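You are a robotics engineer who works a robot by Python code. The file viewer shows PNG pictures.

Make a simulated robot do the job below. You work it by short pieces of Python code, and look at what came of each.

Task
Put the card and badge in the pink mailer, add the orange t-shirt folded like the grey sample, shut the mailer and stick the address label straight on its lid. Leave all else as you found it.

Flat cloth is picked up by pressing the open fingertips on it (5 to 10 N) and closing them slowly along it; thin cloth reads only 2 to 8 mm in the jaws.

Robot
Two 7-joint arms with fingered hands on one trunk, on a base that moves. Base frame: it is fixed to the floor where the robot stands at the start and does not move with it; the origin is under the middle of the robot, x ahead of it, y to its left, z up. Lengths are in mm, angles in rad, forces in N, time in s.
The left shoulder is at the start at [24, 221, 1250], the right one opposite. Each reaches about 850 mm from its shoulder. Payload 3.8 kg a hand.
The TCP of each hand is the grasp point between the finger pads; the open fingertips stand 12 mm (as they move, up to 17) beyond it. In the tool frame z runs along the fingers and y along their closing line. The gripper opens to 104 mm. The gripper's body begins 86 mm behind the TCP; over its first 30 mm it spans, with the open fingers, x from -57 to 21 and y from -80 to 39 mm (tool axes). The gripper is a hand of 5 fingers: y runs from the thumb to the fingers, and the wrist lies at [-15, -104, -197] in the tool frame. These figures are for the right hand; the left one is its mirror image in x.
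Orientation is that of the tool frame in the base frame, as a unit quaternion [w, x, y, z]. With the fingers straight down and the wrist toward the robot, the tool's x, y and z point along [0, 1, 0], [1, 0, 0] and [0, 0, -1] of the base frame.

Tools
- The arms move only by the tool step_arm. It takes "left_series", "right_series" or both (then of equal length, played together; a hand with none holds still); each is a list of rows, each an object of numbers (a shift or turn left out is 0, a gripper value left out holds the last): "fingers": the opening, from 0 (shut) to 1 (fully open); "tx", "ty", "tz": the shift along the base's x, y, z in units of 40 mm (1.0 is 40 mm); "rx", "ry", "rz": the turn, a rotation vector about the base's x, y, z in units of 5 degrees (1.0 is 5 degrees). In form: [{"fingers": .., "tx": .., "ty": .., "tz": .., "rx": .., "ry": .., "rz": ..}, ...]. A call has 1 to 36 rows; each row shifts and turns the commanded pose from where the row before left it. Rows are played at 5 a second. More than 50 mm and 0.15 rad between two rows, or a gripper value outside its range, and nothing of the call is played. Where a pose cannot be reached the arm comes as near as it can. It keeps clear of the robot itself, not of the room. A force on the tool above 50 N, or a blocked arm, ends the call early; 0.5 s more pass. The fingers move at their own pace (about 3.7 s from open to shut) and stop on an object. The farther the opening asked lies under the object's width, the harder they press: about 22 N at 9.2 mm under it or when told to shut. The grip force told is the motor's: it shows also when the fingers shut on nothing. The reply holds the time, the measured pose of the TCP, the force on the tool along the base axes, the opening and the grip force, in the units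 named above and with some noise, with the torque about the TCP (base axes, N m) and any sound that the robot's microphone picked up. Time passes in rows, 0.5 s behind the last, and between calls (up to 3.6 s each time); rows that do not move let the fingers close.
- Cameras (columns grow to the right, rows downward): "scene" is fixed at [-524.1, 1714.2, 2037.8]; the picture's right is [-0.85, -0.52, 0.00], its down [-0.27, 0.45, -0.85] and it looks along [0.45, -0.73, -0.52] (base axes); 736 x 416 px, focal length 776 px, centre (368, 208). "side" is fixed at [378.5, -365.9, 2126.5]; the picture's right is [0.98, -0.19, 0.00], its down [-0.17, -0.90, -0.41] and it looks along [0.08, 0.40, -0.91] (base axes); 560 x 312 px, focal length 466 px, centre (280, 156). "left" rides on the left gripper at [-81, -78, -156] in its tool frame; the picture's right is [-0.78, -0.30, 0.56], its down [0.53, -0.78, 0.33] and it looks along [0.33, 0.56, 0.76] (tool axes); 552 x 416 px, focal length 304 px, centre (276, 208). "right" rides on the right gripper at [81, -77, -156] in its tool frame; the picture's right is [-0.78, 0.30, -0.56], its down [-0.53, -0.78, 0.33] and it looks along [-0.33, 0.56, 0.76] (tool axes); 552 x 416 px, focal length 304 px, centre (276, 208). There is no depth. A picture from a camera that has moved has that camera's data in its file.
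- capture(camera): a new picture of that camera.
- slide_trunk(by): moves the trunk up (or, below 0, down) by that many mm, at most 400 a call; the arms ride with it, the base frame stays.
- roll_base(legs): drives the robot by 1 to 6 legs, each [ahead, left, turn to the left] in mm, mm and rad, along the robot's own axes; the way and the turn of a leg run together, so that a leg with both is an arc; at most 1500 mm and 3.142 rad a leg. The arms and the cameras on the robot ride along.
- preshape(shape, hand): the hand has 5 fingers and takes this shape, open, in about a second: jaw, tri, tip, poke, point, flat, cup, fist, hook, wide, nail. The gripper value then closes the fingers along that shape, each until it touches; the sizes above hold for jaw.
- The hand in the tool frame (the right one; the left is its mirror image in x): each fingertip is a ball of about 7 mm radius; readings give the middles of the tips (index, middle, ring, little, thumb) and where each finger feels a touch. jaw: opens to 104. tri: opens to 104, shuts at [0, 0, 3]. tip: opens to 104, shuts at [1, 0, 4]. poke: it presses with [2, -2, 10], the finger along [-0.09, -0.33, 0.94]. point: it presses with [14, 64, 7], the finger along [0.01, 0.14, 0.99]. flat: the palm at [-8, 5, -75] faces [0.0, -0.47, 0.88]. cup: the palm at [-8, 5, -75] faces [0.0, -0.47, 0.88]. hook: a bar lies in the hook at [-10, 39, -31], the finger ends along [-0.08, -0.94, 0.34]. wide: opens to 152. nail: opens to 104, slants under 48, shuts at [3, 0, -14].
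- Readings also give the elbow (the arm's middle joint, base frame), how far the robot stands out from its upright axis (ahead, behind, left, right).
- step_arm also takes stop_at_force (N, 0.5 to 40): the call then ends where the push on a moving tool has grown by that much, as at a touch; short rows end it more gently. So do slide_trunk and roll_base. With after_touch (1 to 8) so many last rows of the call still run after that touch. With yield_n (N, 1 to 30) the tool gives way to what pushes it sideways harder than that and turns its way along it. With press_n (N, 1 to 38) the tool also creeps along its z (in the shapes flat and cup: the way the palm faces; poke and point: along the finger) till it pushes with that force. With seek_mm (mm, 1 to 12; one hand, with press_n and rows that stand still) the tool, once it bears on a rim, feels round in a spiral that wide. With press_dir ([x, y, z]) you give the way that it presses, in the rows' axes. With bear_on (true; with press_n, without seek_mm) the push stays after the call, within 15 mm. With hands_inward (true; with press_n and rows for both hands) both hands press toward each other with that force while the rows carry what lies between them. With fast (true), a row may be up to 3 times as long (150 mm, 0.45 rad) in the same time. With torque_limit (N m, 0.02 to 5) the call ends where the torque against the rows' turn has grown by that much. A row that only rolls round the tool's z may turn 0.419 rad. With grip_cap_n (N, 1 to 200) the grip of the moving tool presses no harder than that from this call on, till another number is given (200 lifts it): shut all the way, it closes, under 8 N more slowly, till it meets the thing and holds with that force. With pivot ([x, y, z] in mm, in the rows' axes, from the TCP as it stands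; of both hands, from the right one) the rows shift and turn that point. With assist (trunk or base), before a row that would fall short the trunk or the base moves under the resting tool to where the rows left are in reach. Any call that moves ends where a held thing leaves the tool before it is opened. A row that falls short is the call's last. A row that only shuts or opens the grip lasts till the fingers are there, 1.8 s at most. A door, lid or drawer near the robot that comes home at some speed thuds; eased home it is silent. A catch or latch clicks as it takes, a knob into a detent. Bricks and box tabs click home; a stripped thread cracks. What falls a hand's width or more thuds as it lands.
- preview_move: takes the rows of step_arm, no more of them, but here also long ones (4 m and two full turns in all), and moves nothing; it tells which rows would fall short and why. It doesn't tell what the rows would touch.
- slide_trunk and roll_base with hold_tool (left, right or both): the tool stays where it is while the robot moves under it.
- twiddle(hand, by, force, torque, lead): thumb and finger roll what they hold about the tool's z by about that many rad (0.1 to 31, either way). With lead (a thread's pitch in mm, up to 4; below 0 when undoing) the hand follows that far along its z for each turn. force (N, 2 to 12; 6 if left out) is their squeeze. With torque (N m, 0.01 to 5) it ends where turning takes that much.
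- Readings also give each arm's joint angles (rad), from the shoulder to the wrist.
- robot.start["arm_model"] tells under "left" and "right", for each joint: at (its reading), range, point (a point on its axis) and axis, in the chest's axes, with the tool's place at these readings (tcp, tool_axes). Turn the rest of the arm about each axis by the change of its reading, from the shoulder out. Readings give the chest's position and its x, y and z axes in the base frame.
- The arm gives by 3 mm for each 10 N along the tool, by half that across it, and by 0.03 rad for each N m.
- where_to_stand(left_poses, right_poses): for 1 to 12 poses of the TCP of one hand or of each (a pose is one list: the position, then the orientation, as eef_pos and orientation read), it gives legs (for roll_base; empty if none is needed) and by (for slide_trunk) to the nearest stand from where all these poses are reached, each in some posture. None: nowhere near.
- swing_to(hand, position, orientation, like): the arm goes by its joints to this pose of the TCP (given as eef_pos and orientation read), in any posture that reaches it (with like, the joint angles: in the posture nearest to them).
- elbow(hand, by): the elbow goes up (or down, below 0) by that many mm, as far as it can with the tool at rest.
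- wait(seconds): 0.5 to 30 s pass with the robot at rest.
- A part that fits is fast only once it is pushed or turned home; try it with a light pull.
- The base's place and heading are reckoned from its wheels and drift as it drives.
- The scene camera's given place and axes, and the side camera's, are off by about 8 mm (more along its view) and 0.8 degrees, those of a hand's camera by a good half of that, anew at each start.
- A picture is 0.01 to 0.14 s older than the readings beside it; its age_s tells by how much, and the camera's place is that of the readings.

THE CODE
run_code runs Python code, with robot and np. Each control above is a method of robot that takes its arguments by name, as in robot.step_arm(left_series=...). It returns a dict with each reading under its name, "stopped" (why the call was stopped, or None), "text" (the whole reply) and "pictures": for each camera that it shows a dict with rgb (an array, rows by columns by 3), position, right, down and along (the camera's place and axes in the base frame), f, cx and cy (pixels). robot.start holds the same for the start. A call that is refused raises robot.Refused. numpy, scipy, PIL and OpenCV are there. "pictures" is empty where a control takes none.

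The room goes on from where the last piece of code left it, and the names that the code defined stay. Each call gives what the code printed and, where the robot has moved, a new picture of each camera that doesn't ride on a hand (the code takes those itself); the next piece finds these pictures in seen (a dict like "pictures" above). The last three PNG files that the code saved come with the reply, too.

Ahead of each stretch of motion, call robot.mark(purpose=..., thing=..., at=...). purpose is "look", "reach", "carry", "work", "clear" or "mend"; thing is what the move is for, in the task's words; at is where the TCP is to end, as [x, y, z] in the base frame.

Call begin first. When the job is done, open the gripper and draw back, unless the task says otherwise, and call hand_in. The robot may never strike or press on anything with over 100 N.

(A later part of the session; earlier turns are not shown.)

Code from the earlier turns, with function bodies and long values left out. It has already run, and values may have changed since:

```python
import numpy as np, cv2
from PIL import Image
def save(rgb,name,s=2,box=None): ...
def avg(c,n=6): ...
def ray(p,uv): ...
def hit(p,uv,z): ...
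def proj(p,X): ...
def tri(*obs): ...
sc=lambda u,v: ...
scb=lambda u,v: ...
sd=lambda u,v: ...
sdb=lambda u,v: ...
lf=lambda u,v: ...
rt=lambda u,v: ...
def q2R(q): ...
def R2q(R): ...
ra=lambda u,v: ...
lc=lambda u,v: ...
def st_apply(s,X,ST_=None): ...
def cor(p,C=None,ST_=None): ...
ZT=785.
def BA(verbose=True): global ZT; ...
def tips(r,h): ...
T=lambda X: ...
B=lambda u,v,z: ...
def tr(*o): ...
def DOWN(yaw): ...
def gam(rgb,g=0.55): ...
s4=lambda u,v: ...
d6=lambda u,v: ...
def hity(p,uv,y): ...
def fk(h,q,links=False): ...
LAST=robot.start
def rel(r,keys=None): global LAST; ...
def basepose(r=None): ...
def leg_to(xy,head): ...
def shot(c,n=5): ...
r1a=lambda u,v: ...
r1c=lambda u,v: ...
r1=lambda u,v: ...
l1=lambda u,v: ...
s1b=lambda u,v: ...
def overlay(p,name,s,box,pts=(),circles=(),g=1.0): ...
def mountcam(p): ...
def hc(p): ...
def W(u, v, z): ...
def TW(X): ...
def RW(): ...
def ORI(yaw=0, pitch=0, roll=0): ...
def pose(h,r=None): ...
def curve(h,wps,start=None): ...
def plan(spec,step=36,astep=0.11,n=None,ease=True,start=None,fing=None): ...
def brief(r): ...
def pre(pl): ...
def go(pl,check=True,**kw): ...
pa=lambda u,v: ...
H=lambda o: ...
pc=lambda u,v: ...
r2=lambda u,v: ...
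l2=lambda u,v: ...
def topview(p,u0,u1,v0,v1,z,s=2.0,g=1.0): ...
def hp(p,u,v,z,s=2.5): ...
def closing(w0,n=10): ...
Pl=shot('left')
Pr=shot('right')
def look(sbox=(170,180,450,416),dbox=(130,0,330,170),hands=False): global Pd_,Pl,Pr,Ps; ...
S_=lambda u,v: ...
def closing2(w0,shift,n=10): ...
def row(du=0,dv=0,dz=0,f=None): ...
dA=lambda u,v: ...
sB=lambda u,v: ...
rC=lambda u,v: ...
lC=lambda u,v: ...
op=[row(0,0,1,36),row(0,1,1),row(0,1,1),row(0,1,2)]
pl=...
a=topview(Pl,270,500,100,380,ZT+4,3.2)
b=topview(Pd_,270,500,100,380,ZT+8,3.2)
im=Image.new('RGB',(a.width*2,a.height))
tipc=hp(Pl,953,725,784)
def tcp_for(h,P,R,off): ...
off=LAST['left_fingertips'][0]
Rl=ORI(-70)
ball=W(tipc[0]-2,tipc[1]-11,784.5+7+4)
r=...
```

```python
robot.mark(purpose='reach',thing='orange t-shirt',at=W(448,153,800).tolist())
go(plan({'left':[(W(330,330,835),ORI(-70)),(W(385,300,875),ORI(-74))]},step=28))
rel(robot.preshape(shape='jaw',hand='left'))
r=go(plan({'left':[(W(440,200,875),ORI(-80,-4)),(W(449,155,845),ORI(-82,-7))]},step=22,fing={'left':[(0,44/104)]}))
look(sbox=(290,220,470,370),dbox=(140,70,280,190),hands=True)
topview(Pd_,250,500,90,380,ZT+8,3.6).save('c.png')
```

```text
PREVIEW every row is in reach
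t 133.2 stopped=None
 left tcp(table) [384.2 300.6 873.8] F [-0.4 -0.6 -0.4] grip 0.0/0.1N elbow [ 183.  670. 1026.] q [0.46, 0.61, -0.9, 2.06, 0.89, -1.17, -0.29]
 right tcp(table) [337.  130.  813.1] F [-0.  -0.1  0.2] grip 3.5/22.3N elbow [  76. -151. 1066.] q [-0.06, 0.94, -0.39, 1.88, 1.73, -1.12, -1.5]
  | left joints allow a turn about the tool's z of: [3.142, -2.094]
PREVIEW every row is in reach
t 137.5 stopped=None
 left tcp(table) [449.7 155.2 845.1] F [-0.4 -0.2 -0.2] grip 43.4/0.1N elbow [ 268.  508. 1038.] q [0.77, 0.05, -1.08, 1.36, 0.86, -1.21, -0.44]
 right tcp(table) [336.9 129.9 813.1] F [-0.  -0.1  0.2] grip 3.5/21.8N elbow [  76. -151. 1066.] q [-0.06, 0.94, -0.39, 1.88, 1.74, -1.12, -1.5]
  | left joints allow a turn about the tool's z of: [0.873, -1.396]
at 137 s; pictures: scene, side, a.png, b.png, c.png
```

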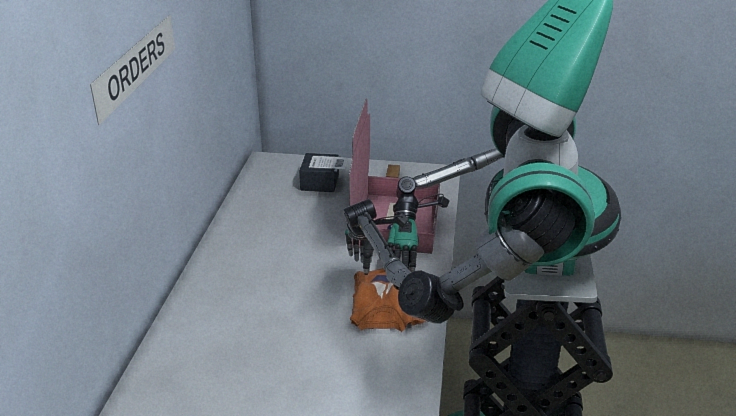

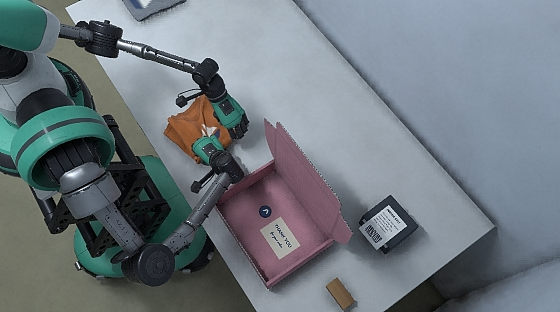

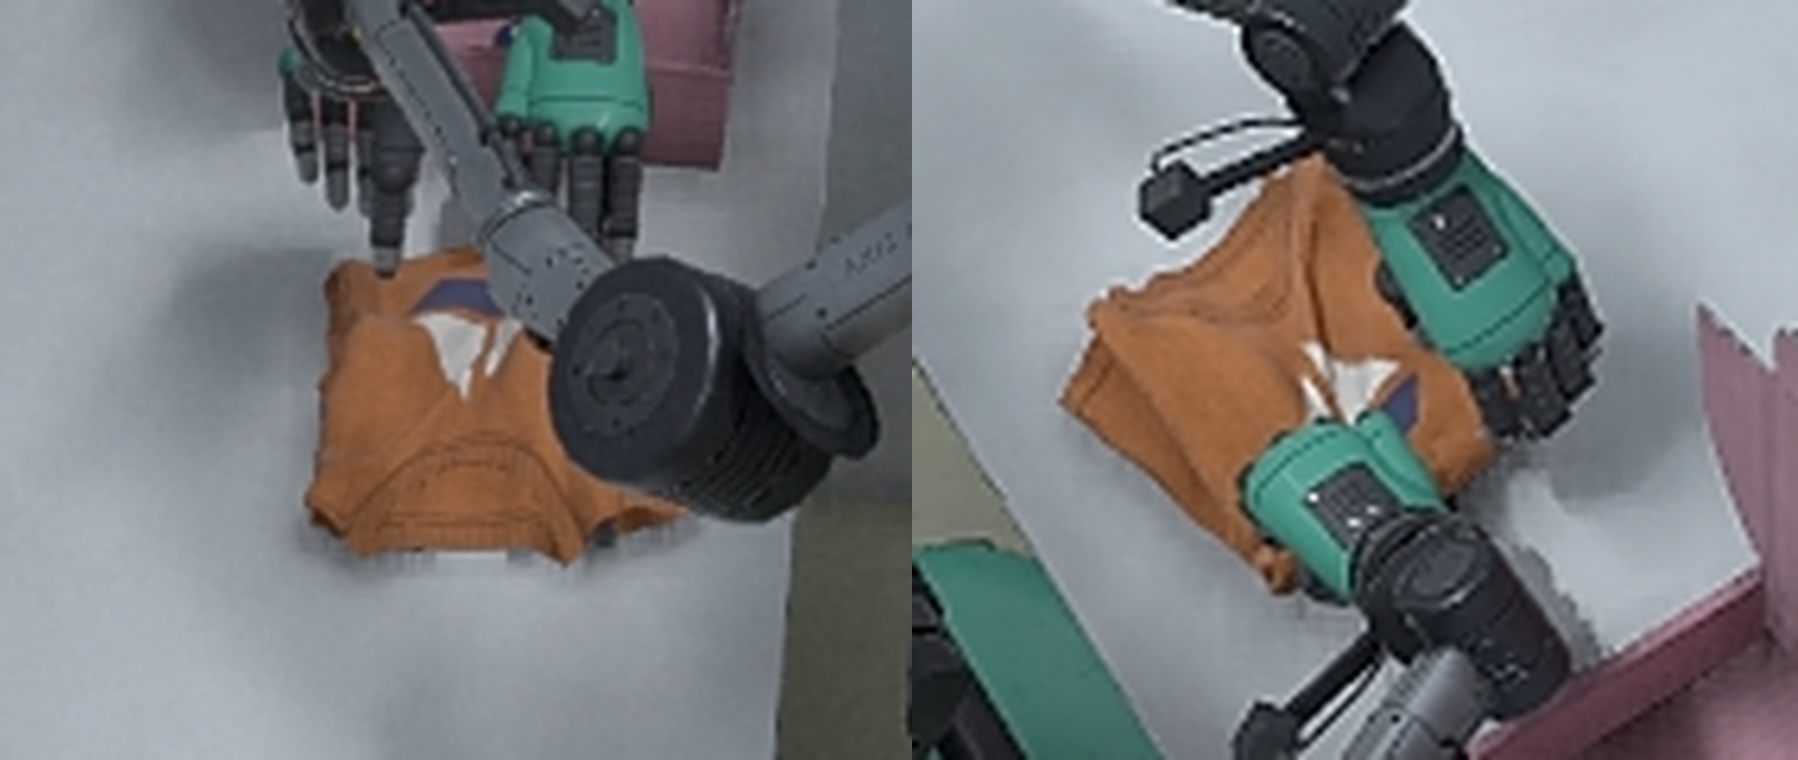

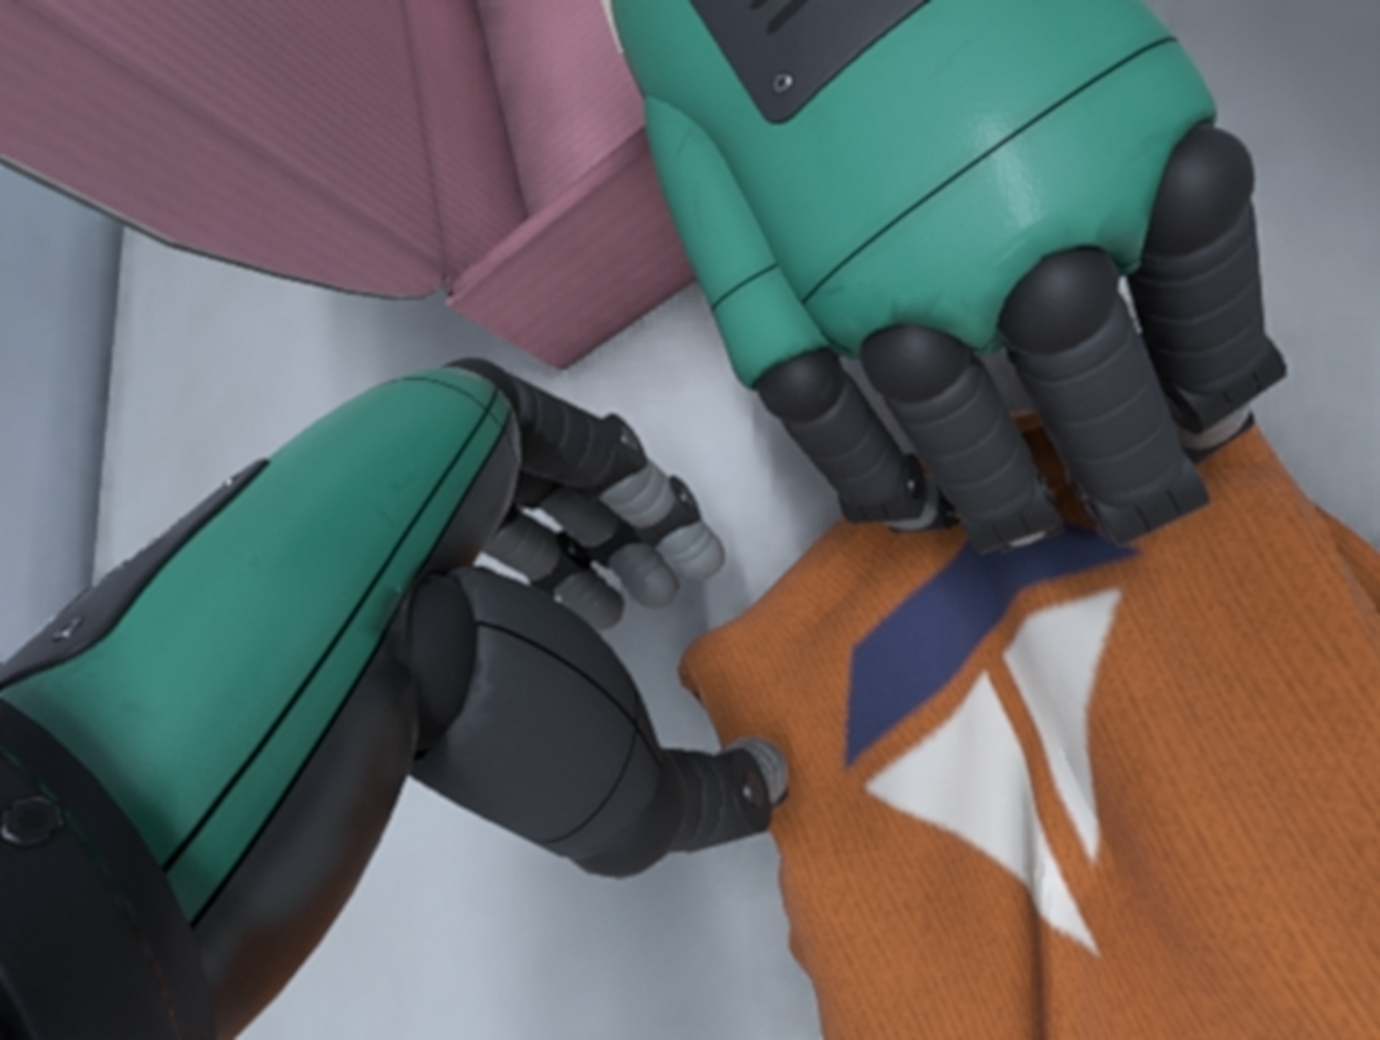

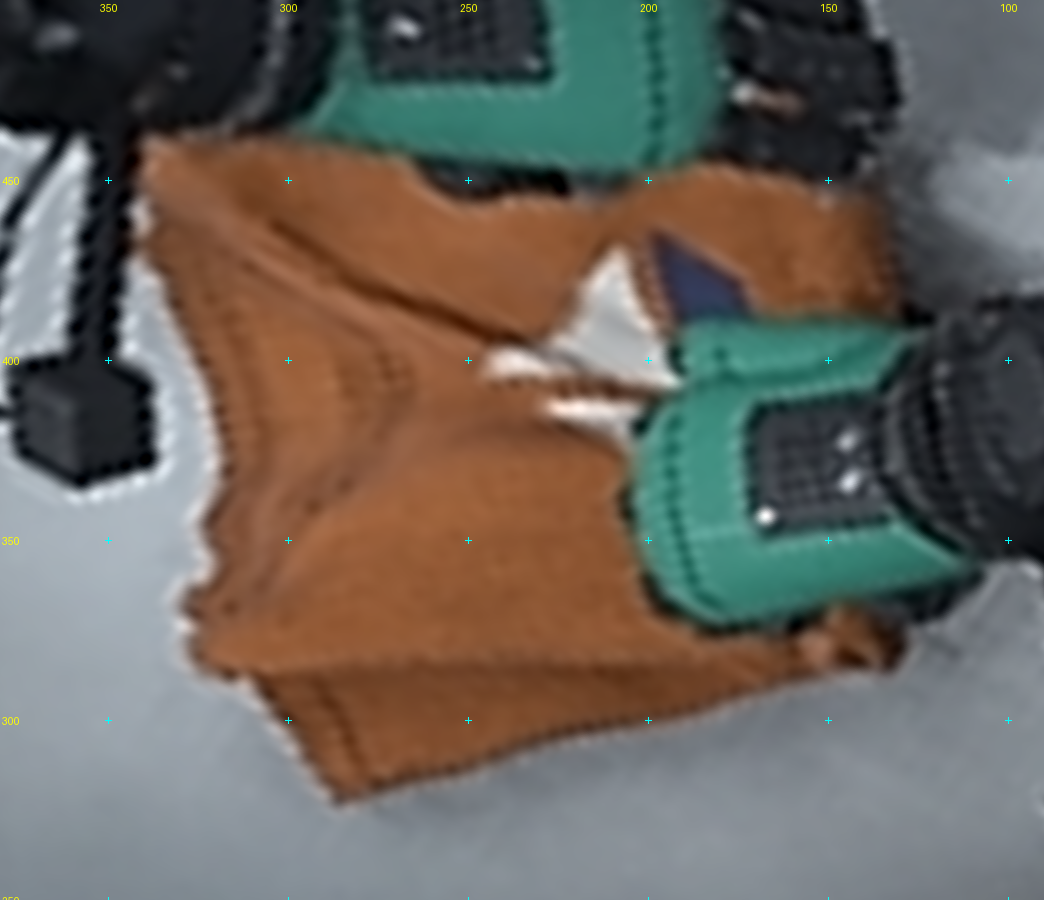

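```python
print(pose('left'),pose('right'))
```

```text
(array([346.4, 322.8, 845.1]), array([[ 0.9,  0.5, -0.1],
       [ 0.5, -0.8,  0.1],
       [ 0. , -0.1, -1. ]])) (array([253.3, 254.2, 813.1]), array([[-0.9, -0.5, -0.1],
       [-0.5,  0.8,  0.2],
       [-0. ,  0.3, -1. ]]))
at 137 s; pictures: none, as the robot has not moved
```

```python
look(hands=True)
for h in('left','right'): print(h,TW(pose(h)[0]))
```

```text
left [449.7 155.2 845.1]
right [336.9 129.9 813.1]
at 137 s; pictures: a.png, b.png, c.png
```

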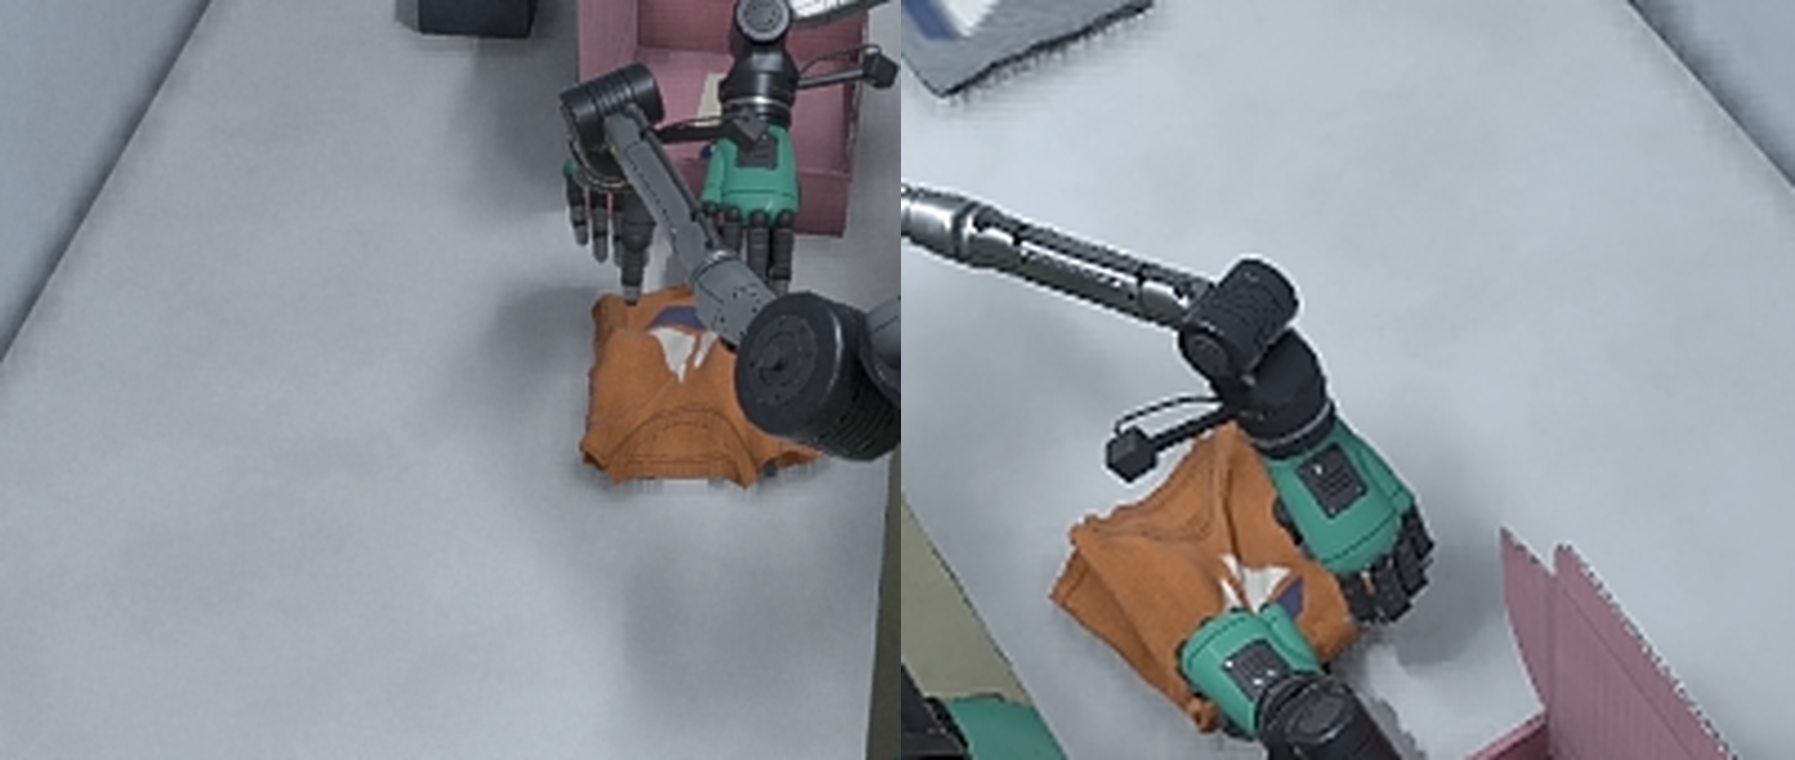

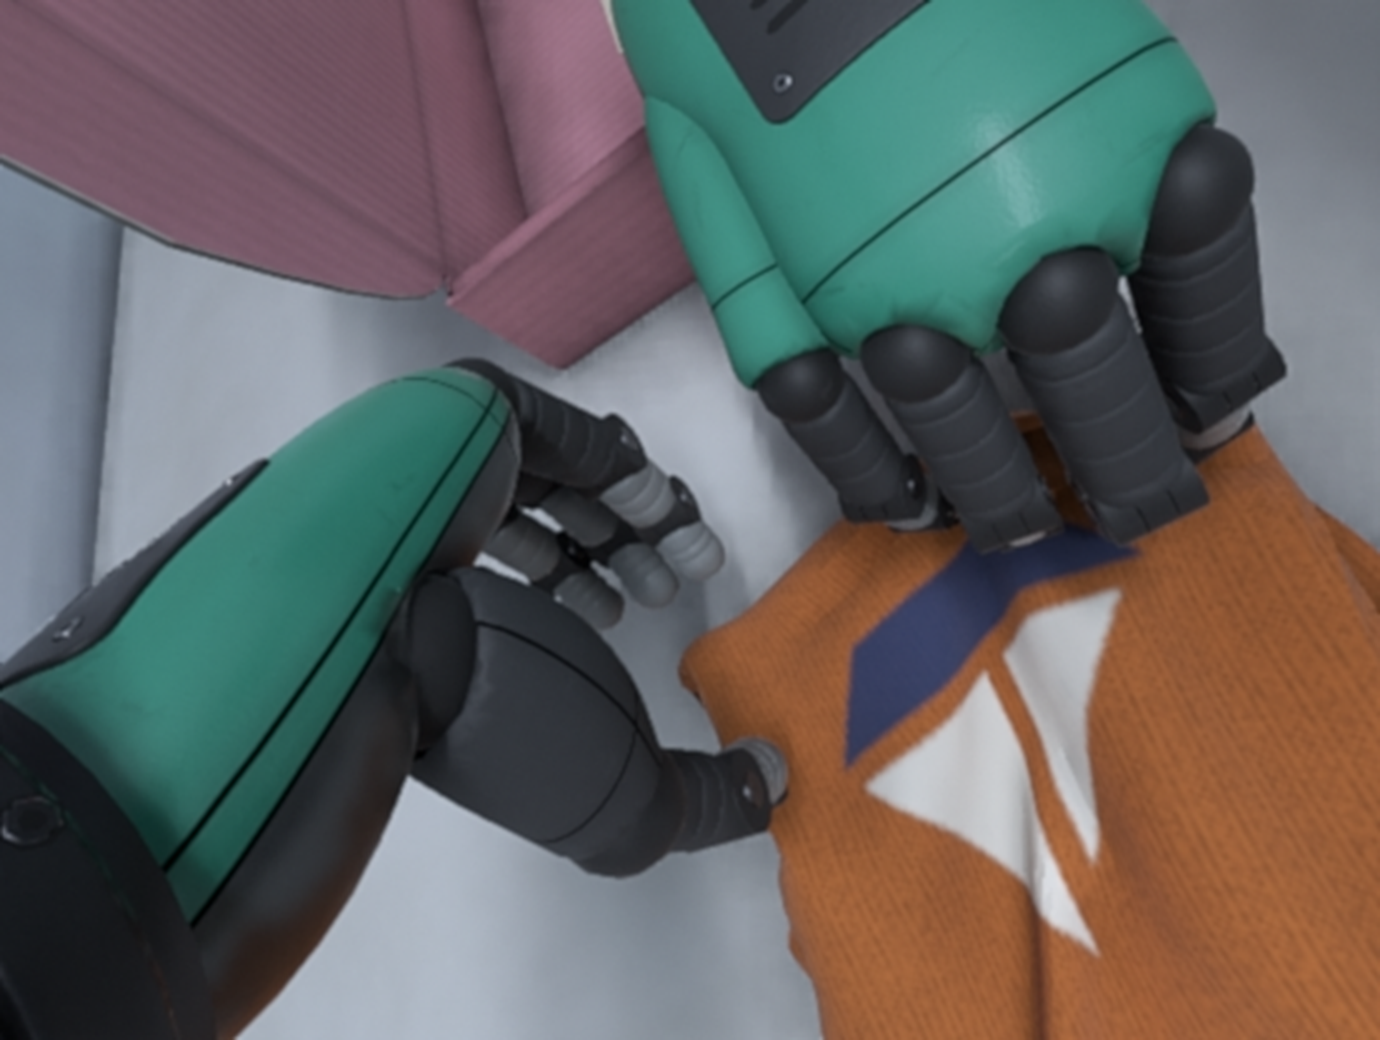

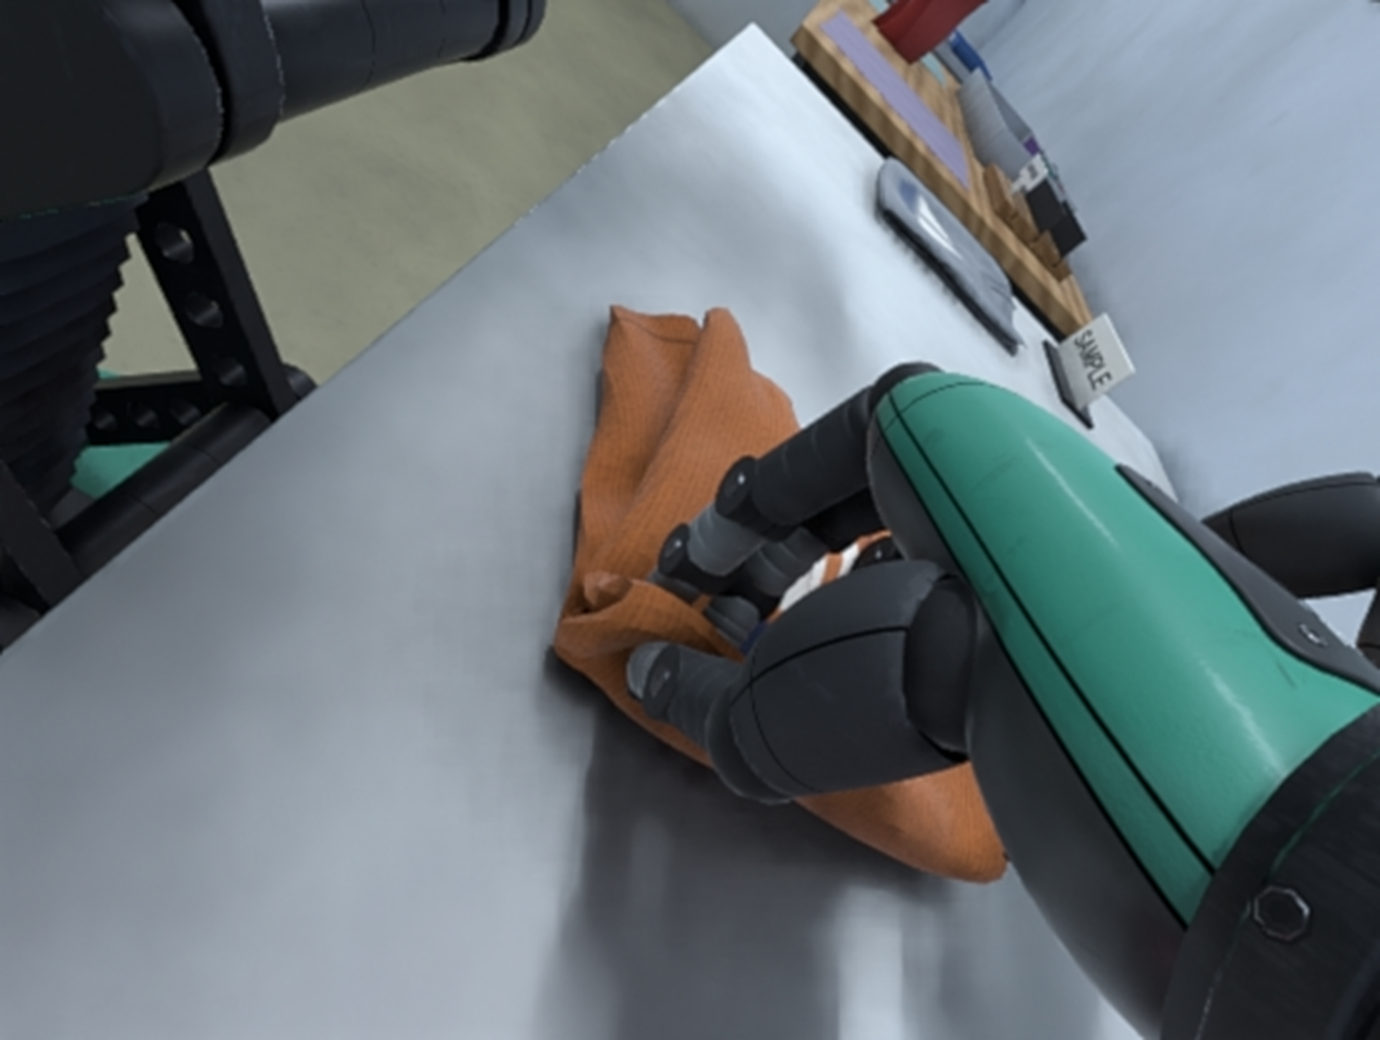

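```python
for z in (790,797,805):
    print(z,[hp(Pl,a,b,z)[:2].round(1).tolist() for a,b in [(682,660),(700,636),(745,612),(790,565),(840,520),(700,705),(770,820),(790,940)]])
print(tips(LAST,'left'))
print(tips(LAST,'right'))
for k,v in LAST.items():
    if k not in('text','pictures'): print(k,v)
# right cam: crease lower boundary
for z in (785,792):
    print(z,[hp(Pr,a,b,z)[:2].round(1).tolist() for a,b in [(556,650),(640,720),(710,765),(800,805),(900,855),(990,880),(1005,865)]])
```

```text
790 [[487.3, 137.2], [478.2, 132.0], [459.8, 130.7], [439.8, 122.4], [419.3, 115.7], [485.0, 153.7], [472.0, 193.5], [476.4, 225.5]]
797 [[483.4, 139.3], [474.6, 134.3], [456.8, 133.0], [437.4, 124.9], [417.5, 118.4], [481.2, 155.2], [468.6, 193.8], [472.8, 224.7]]
805 [[479.0, 141.6], [470.5, 136.8], [453.3, 135.6], [434.7, 127.8], [415.5, 121.6], [476.8, 157.0], [464.7, 194.1], [468.8, 223.9]]
[[354.7 295.1 838.3]
 [371.5 304.7 838.2]
 [384.  310.9 841.8]
 [400.3 316.6 852.8]
 [330.7 348.7 845. ]]
[[240.4 262.2 811.8]
 [256.9 268.4 811.9]
 [275.3 273.9 814. ]
 [289.1 277.2 826.9]
 [252.8 248.3 809.9]]
stopped None
t 137.5
left_eef_pos [346.4, 322.8, 845.1]
left_orientation [-0.058, 0.961, 0.27, -0.016]
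left_wrist_force [-0.3, -0.3, -0.2]
left_moment [0.02, -0.04, 0.02]
left_grip_width 43.4
left_finger_force 0.1
left_shape jaw
left_fingertips [[-7.4, 28.6, 3.4], [12.0, 29.1, 3.4], [25.9, 29.9, -0.3], [42.8, 32.2, -11.6], [0.1, -30.0, 3.7]]
left_joint angles [0.768, 0.049, -1.079, 1.365, 0.86, -1.21, -0.436]
left_elbow [38.0, 572.9, 1038.0]
right_eef_pos [253.3, 254.2, 813.1]
right_orientation [-0.03, -0.247, 0.96, 0.128]
right_wrist_force [0.0, -0.1, 0.2]
right_moment [-0.02, -0.02, -0.01]
right_grip_width 3.5
right_finger_force 21.8
right_shape jaw
right_fingertips [[7.5, 12.4, 4.7], [-10.0, 10.0, 4.0], [-28.8, 6.6, 1.0], [-42.5, 6.3, -12.3], [3.3, -5.6, 1.8]]
right_joint angles [-0.058, 0.939, -0.393, 1.878, 1.735, -1.121, -1.496]
right_elbow [128.0, -108.0, 1066.1]
left joints allow a turn about the tool's z of [0.873, -1.396]
trunk travel left (down, up) [-322.0, 134.0]
robot x, y, heading [-88.2, 289.4, 0.417]
stands out [470.0, 360.0, 320.0, 530.0]
chest position [-98.8, 283.3, 1251.0]
chest axes [[0.9125, 0.4062, -0.0492], [-0.4067, 0.9136, 0.0001], [0.045, 0.0199, 0.9988]]
785 [[314.9, 130.5], [344.7, 126.9], [369.8, 127.5], [404.0, 133.8], [447.8, 139.9], [494.2, 153.8], [504.1, 164.1]]
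792 [[312.8, 125.0], [341.2, 121.6], [365.2, 122.1], [398.0, 128.1], [439.8, 134.0], [484.1, 147.2], [493.5, 157.1]]
at 137 s; pictures: none, as the robot has not moved
```

```python
tgt=W(448,148,802)
robot.mark(purpose='reach',thing='orange t-shirt',at=tgt.tolist())
pl=plan({'left':[(tgt,ORI(-82,-7))]},step=18)
r=go(pl,stop_at_force=8)
r=rel(robot.step_arm(left_series=[{},{},{}],press_n=8)); brief(r)
r=rel(robot.step_arm(left_series=closing(44,9),press_n=8)); brief(r)
print(r['left_fingertips'])
look(hands=True)
```

```text
PREVIEW every row is in reach
t 139.6 stopped=None
 left tcp(table) [447.9 147.7 802.2] F [-0.2 -0.6  0.4] grip 43.4/0.1N elbow [ 259.  496. 1031.] q [0.73, 0.01, -1.1, 1.24, 0.84, -1.11, -0.48]
 right tcp(table) [336.9 129.9 813.1] F [0.  0.1 0.2] grip 3.5/21.7N elbow [  76. -151. 1066.] q [-0.06, 0.94, -0.39, 1.88, 1.74, -1.12, -1.5]
  | left joints allow a turn about the tool's z of: [0.698, -1.222]
t 140.7 stopped=None
 left tcp(table) [447.9 148.6 796.4] F [ 0.3 -0.3  4.6] grip 43.4/0.1N elbow [ 258.  496. 1030.] q [0.73, 0.0, -1.11, 1.23, 0.84, -1.1, -0.49]
 right tcp(table) [336.7 130.  813.1] F [0.1 0.1 0.1] grip 3.5/21.6N elbow [  76. -151. 1066.] q [-0.06, 0.94, -0.39, 1.88, 1.74, -1.12, -1.5]
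  | left_mean force: [0.21, -0.43, 2.46]
  | right_mean force: [0.03, -0.02, 0.16]
  | left joints allow a turn about the tool's z of: [0.698, -1.222]
t 144.2 stopped=None
 left tcp(table) [447.6 147.9 795.8] F [-0.4  0.5  8.9] grip 10.1/22.4N elbow [ 258.  495. 1029.] q [0.72, 0.0, -1.1, 1.23, 0.84, -1.09, -0.5]
 right tcp(table) [336.3 130.2 813.4] F [ 0.1 -0.3  0. ] grip 3.5/22.0N elbow [  76. -151. 1066.] q [-0.06, 0.94, -0.39, 1.88, 1.74, -1.12, -1.5]
  | left_mean force: [-0.63, 0.87, 7.97]
  | right_mean force: [0.05, -0.26, 0.18]
  | left joints allow a turn about the tool's z of: [0.698, -1.222]
[[-5.9, 13.0, 4.2], [11.5, 11.3, 2.2], [28.4, 8.3, 1.6], [43.3, 9.3, -11.7], [-1.4, -5.8, 0.3]]
at 144 s; pictures: scene, side, a.png, b.png, c.png
```

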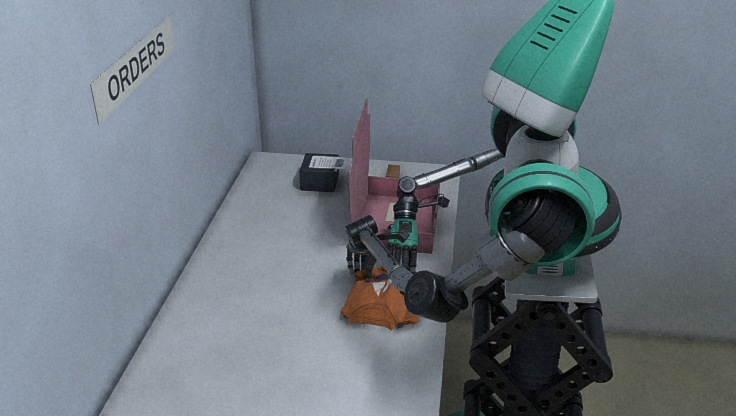

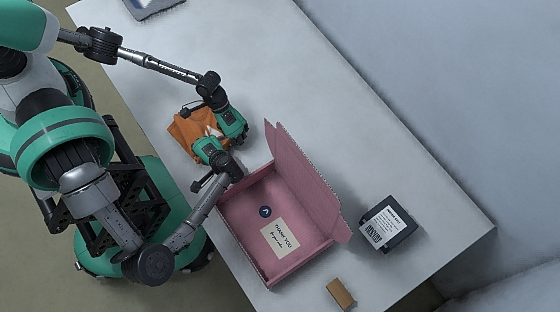

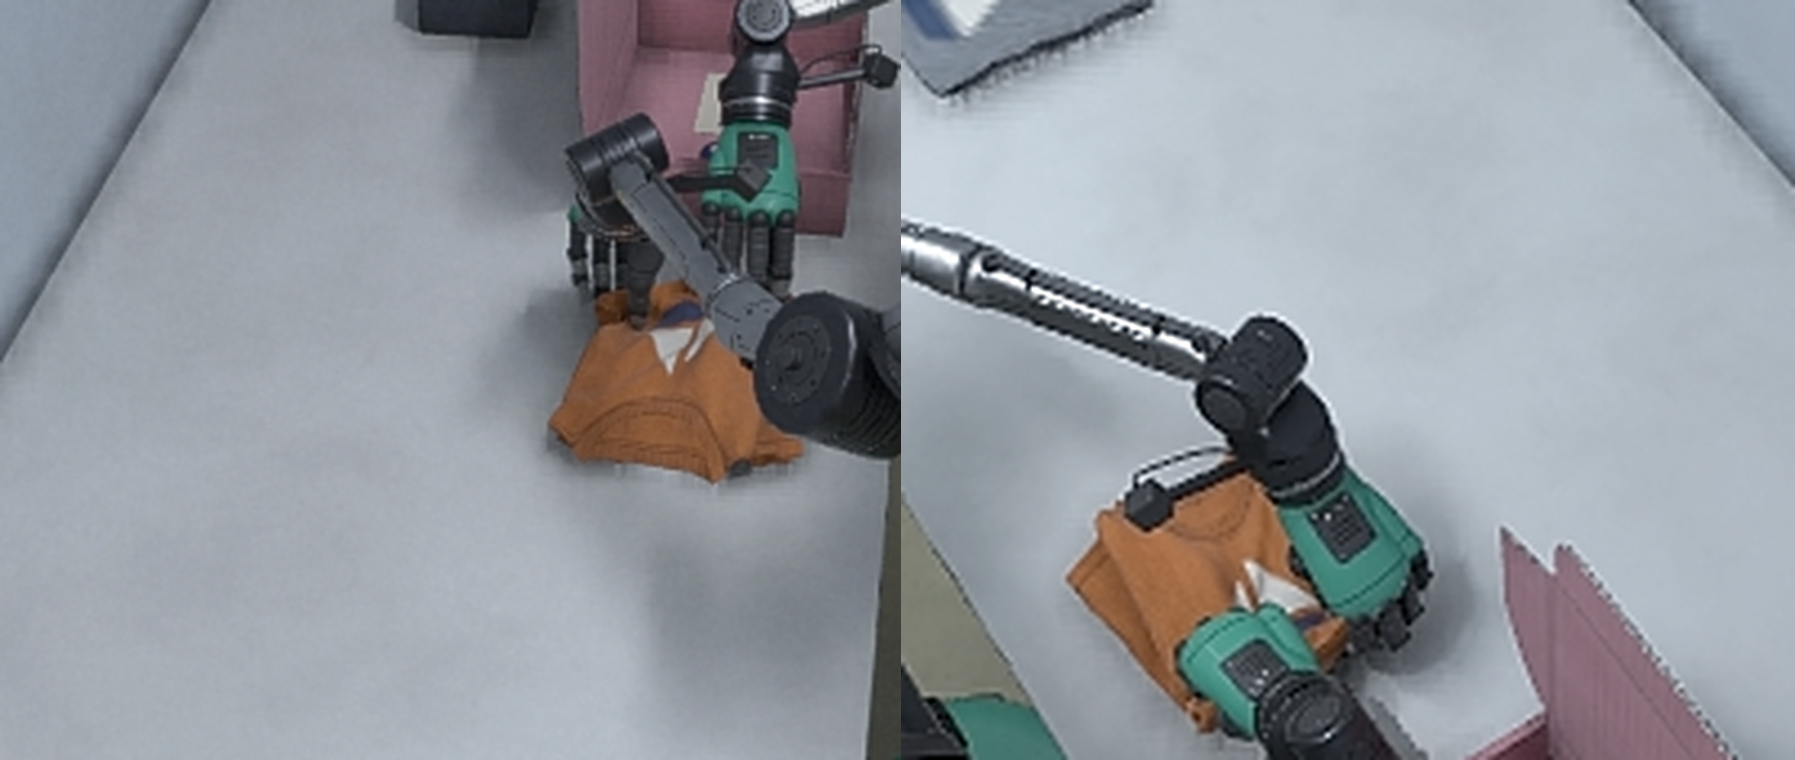

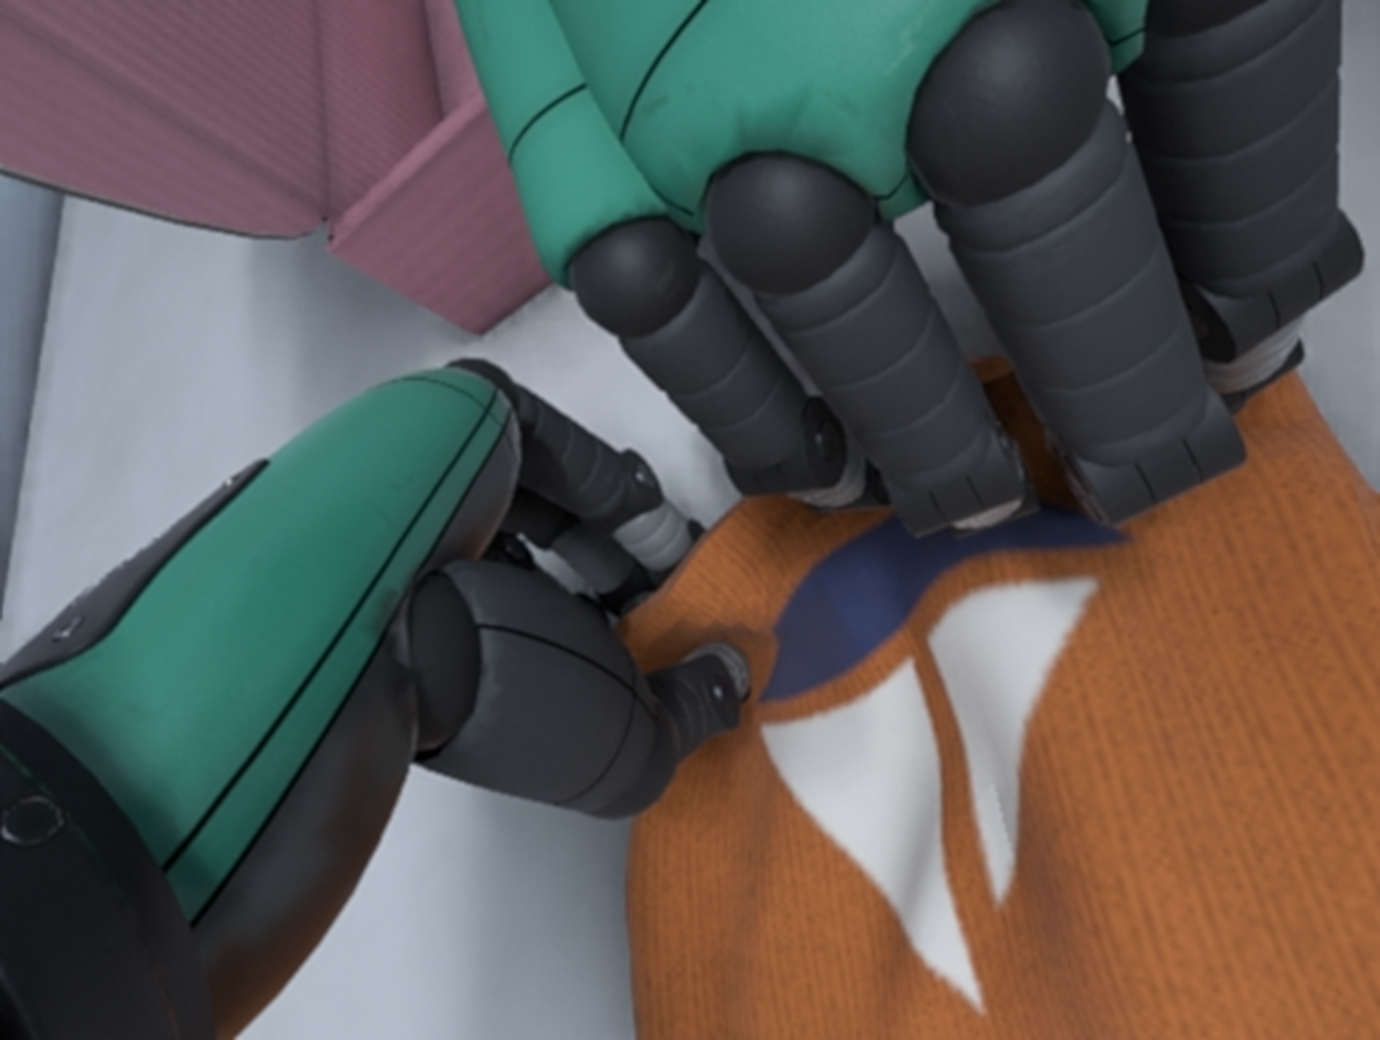

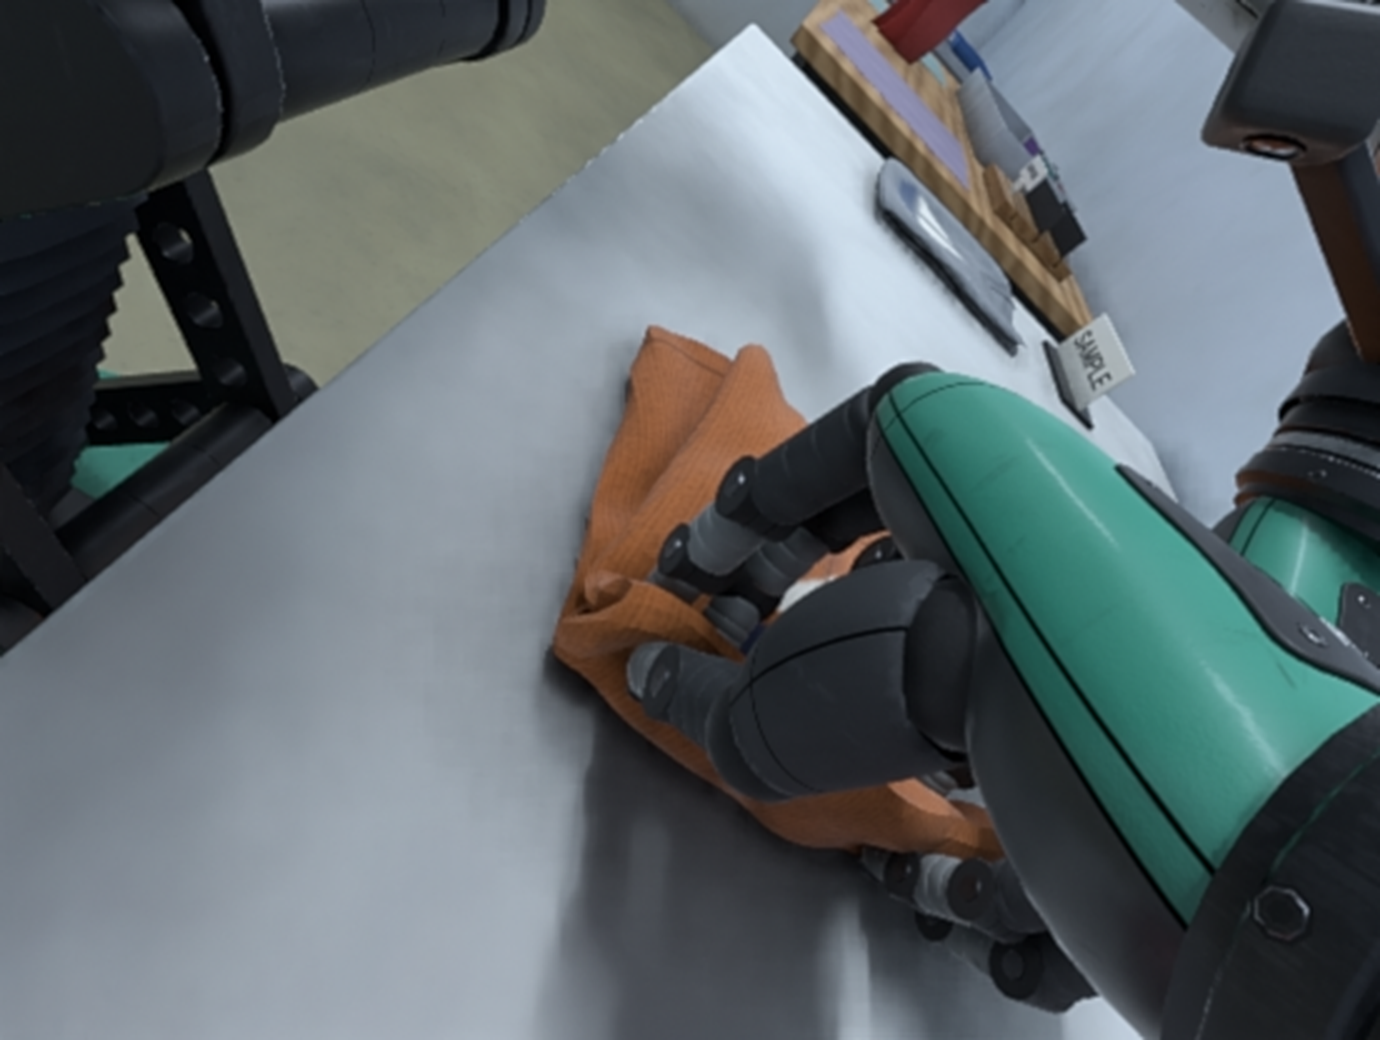

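```python
print(basepose(), TW(np.r_[basepose()[0],0]))
for dv in (407,):
  for (oR,oL) in [((90,15),(-88,-7)),((90,5),(-88,0))]:
    RR=ORI(*oR); RL=ORI(*oL)
    pts=[(160-dv,1020),(160,1020),(60,1015),(-60,1000),(-150,950),(-215,880),(-245,815)]
    pl=plan({'right':[(W(337,v+dv,z),RR) for v,z in pts],'left':[(W(448,v+dv+8,z-10),RL) for v,z in pts]},step=45,n=34)
    pre(pl)
```

```text
(array([-88.2, 289.4]), 0.417) [ 38.5 299.7   0. ]
PREVIEW every row is in reach
PREVIEW every row is in reach
at 144 s; pictures: scene, side
```

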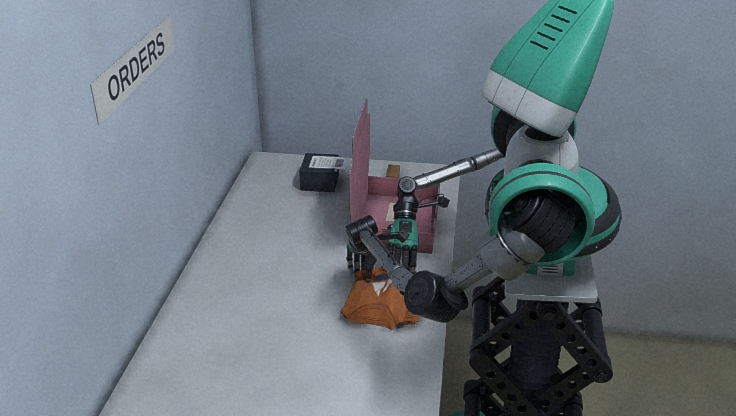

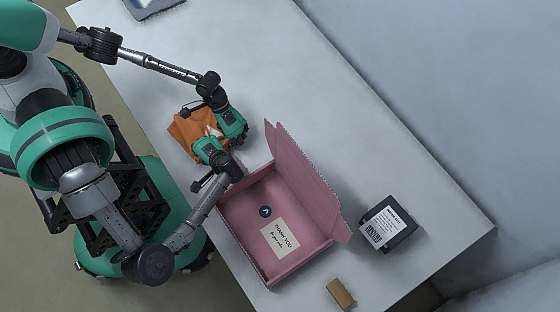

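```python
for n,uv in {'farsh':(340.5,313.5),'nearhem':(419.4,320.4),'nearsh':(393,330),'collar':(365,324)}.items(): print(n,T(hit(cor(Ps),uv,795)))
print(T(hit(cor(Pd_),(167.4,129.3),790)),T(hit(cor(Pd_),(175,114.5),805)))
print(hp(Pr,650,327,790),hp(Pr,755,345,805), hp(Pr,556,650,800))
a=topview(Ps,230,560,80,400,797,2.4,0.85); b=topview(Pd_,230,560,80,400,797,2.4,0.85)
im=Image.new('RGB',(a.width*2,a.height)); im.paste(a,(0,0)); im.paste(b,(a.width,0)); im.save('a.png')
```

```text
farsh [489.9 300.8 795. ]
nearhem [294.3 299.9 795. ]
nearsh [354.2 344.3 795. ]
collar [424.1 331.8 795. ]
[295.3 291.  790. ] [340.6 316.  805. ]
[291.7 290.1 790. ] [332.7 312.1 805. ] [310.  118.8 800. ]
at 144 s; pictures: a.png
```

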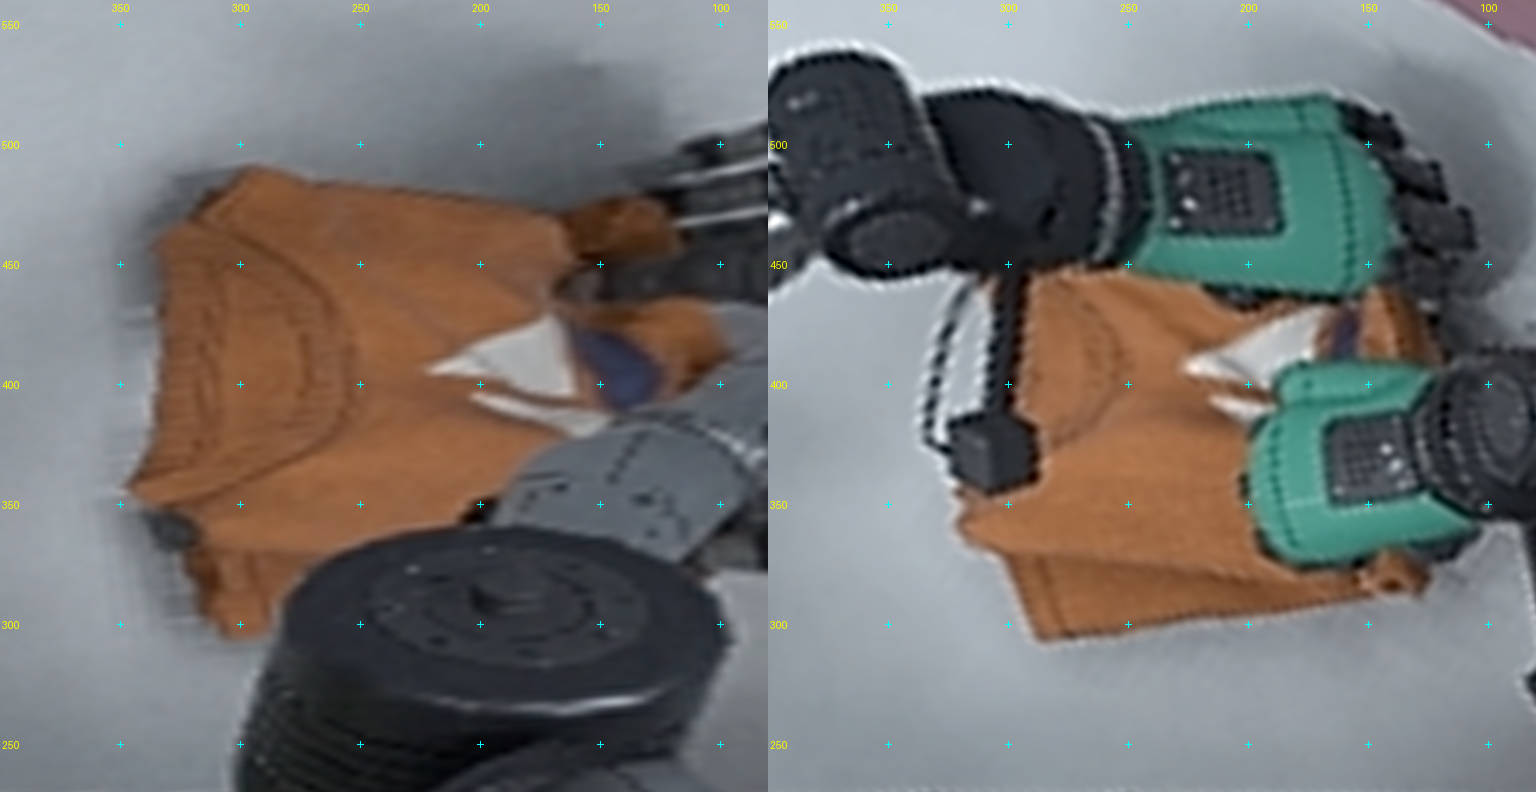

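```python
RRc=ORI(93,10,-4); RLc=ORI(-86,-2,6)
# reach check for the stand at the mailer
dv=410
pts=[(125-dv,885),(125,885),(40,962),(-40,988),(-130,962),(-210,885),(-248,818)]
pre(plan({'right':[(W(337,v+dv,z),RRc) for v,z in pts],'left':[(W(448,v+dv+12,z-10),RLc) for v,z in pts]},step=45,n=34))
tR=W(336,125,890); tL=W(448,138,878)
robot.mark(purpose='carry',thing='orange t-shirt',at=tR.tolist())
pl=plan({'right':[(tR,RRc)],'left':[(tL,RLc)]},step=20)
r=go(pl)
look(hands=True)
```

```text
PREVIEW every row is in reach
PREVIEW every row is in reach
t 145.8 stopped=None
 left tcp(table) [448.6 140.2 873.2] F [-0.1 -0.4 -0.4] grip 9.1/22.2N elbow [ 267.  516. 1036.] q [0.76, 0.07, -1.08, 1.48, 0.83, -1.17, -0.47]
 right tcp(table) [336.2 125.5 890.2] F [ 0.3  0.1 -0.1] grip 3.5/22.3N elbow [  72. -184. 1117.] q [-0.14, 1.13, -0.24, 2.16, 1.72, -1.04, -1.27]
  | left joints allow a turn about the tool's z of: [1.222, -1.396]
  | right joints allow a turn about the tool's z of: [1.222, -2.793]
at 148 s; pictures: scene, side, a.png, b.png, c.png
```

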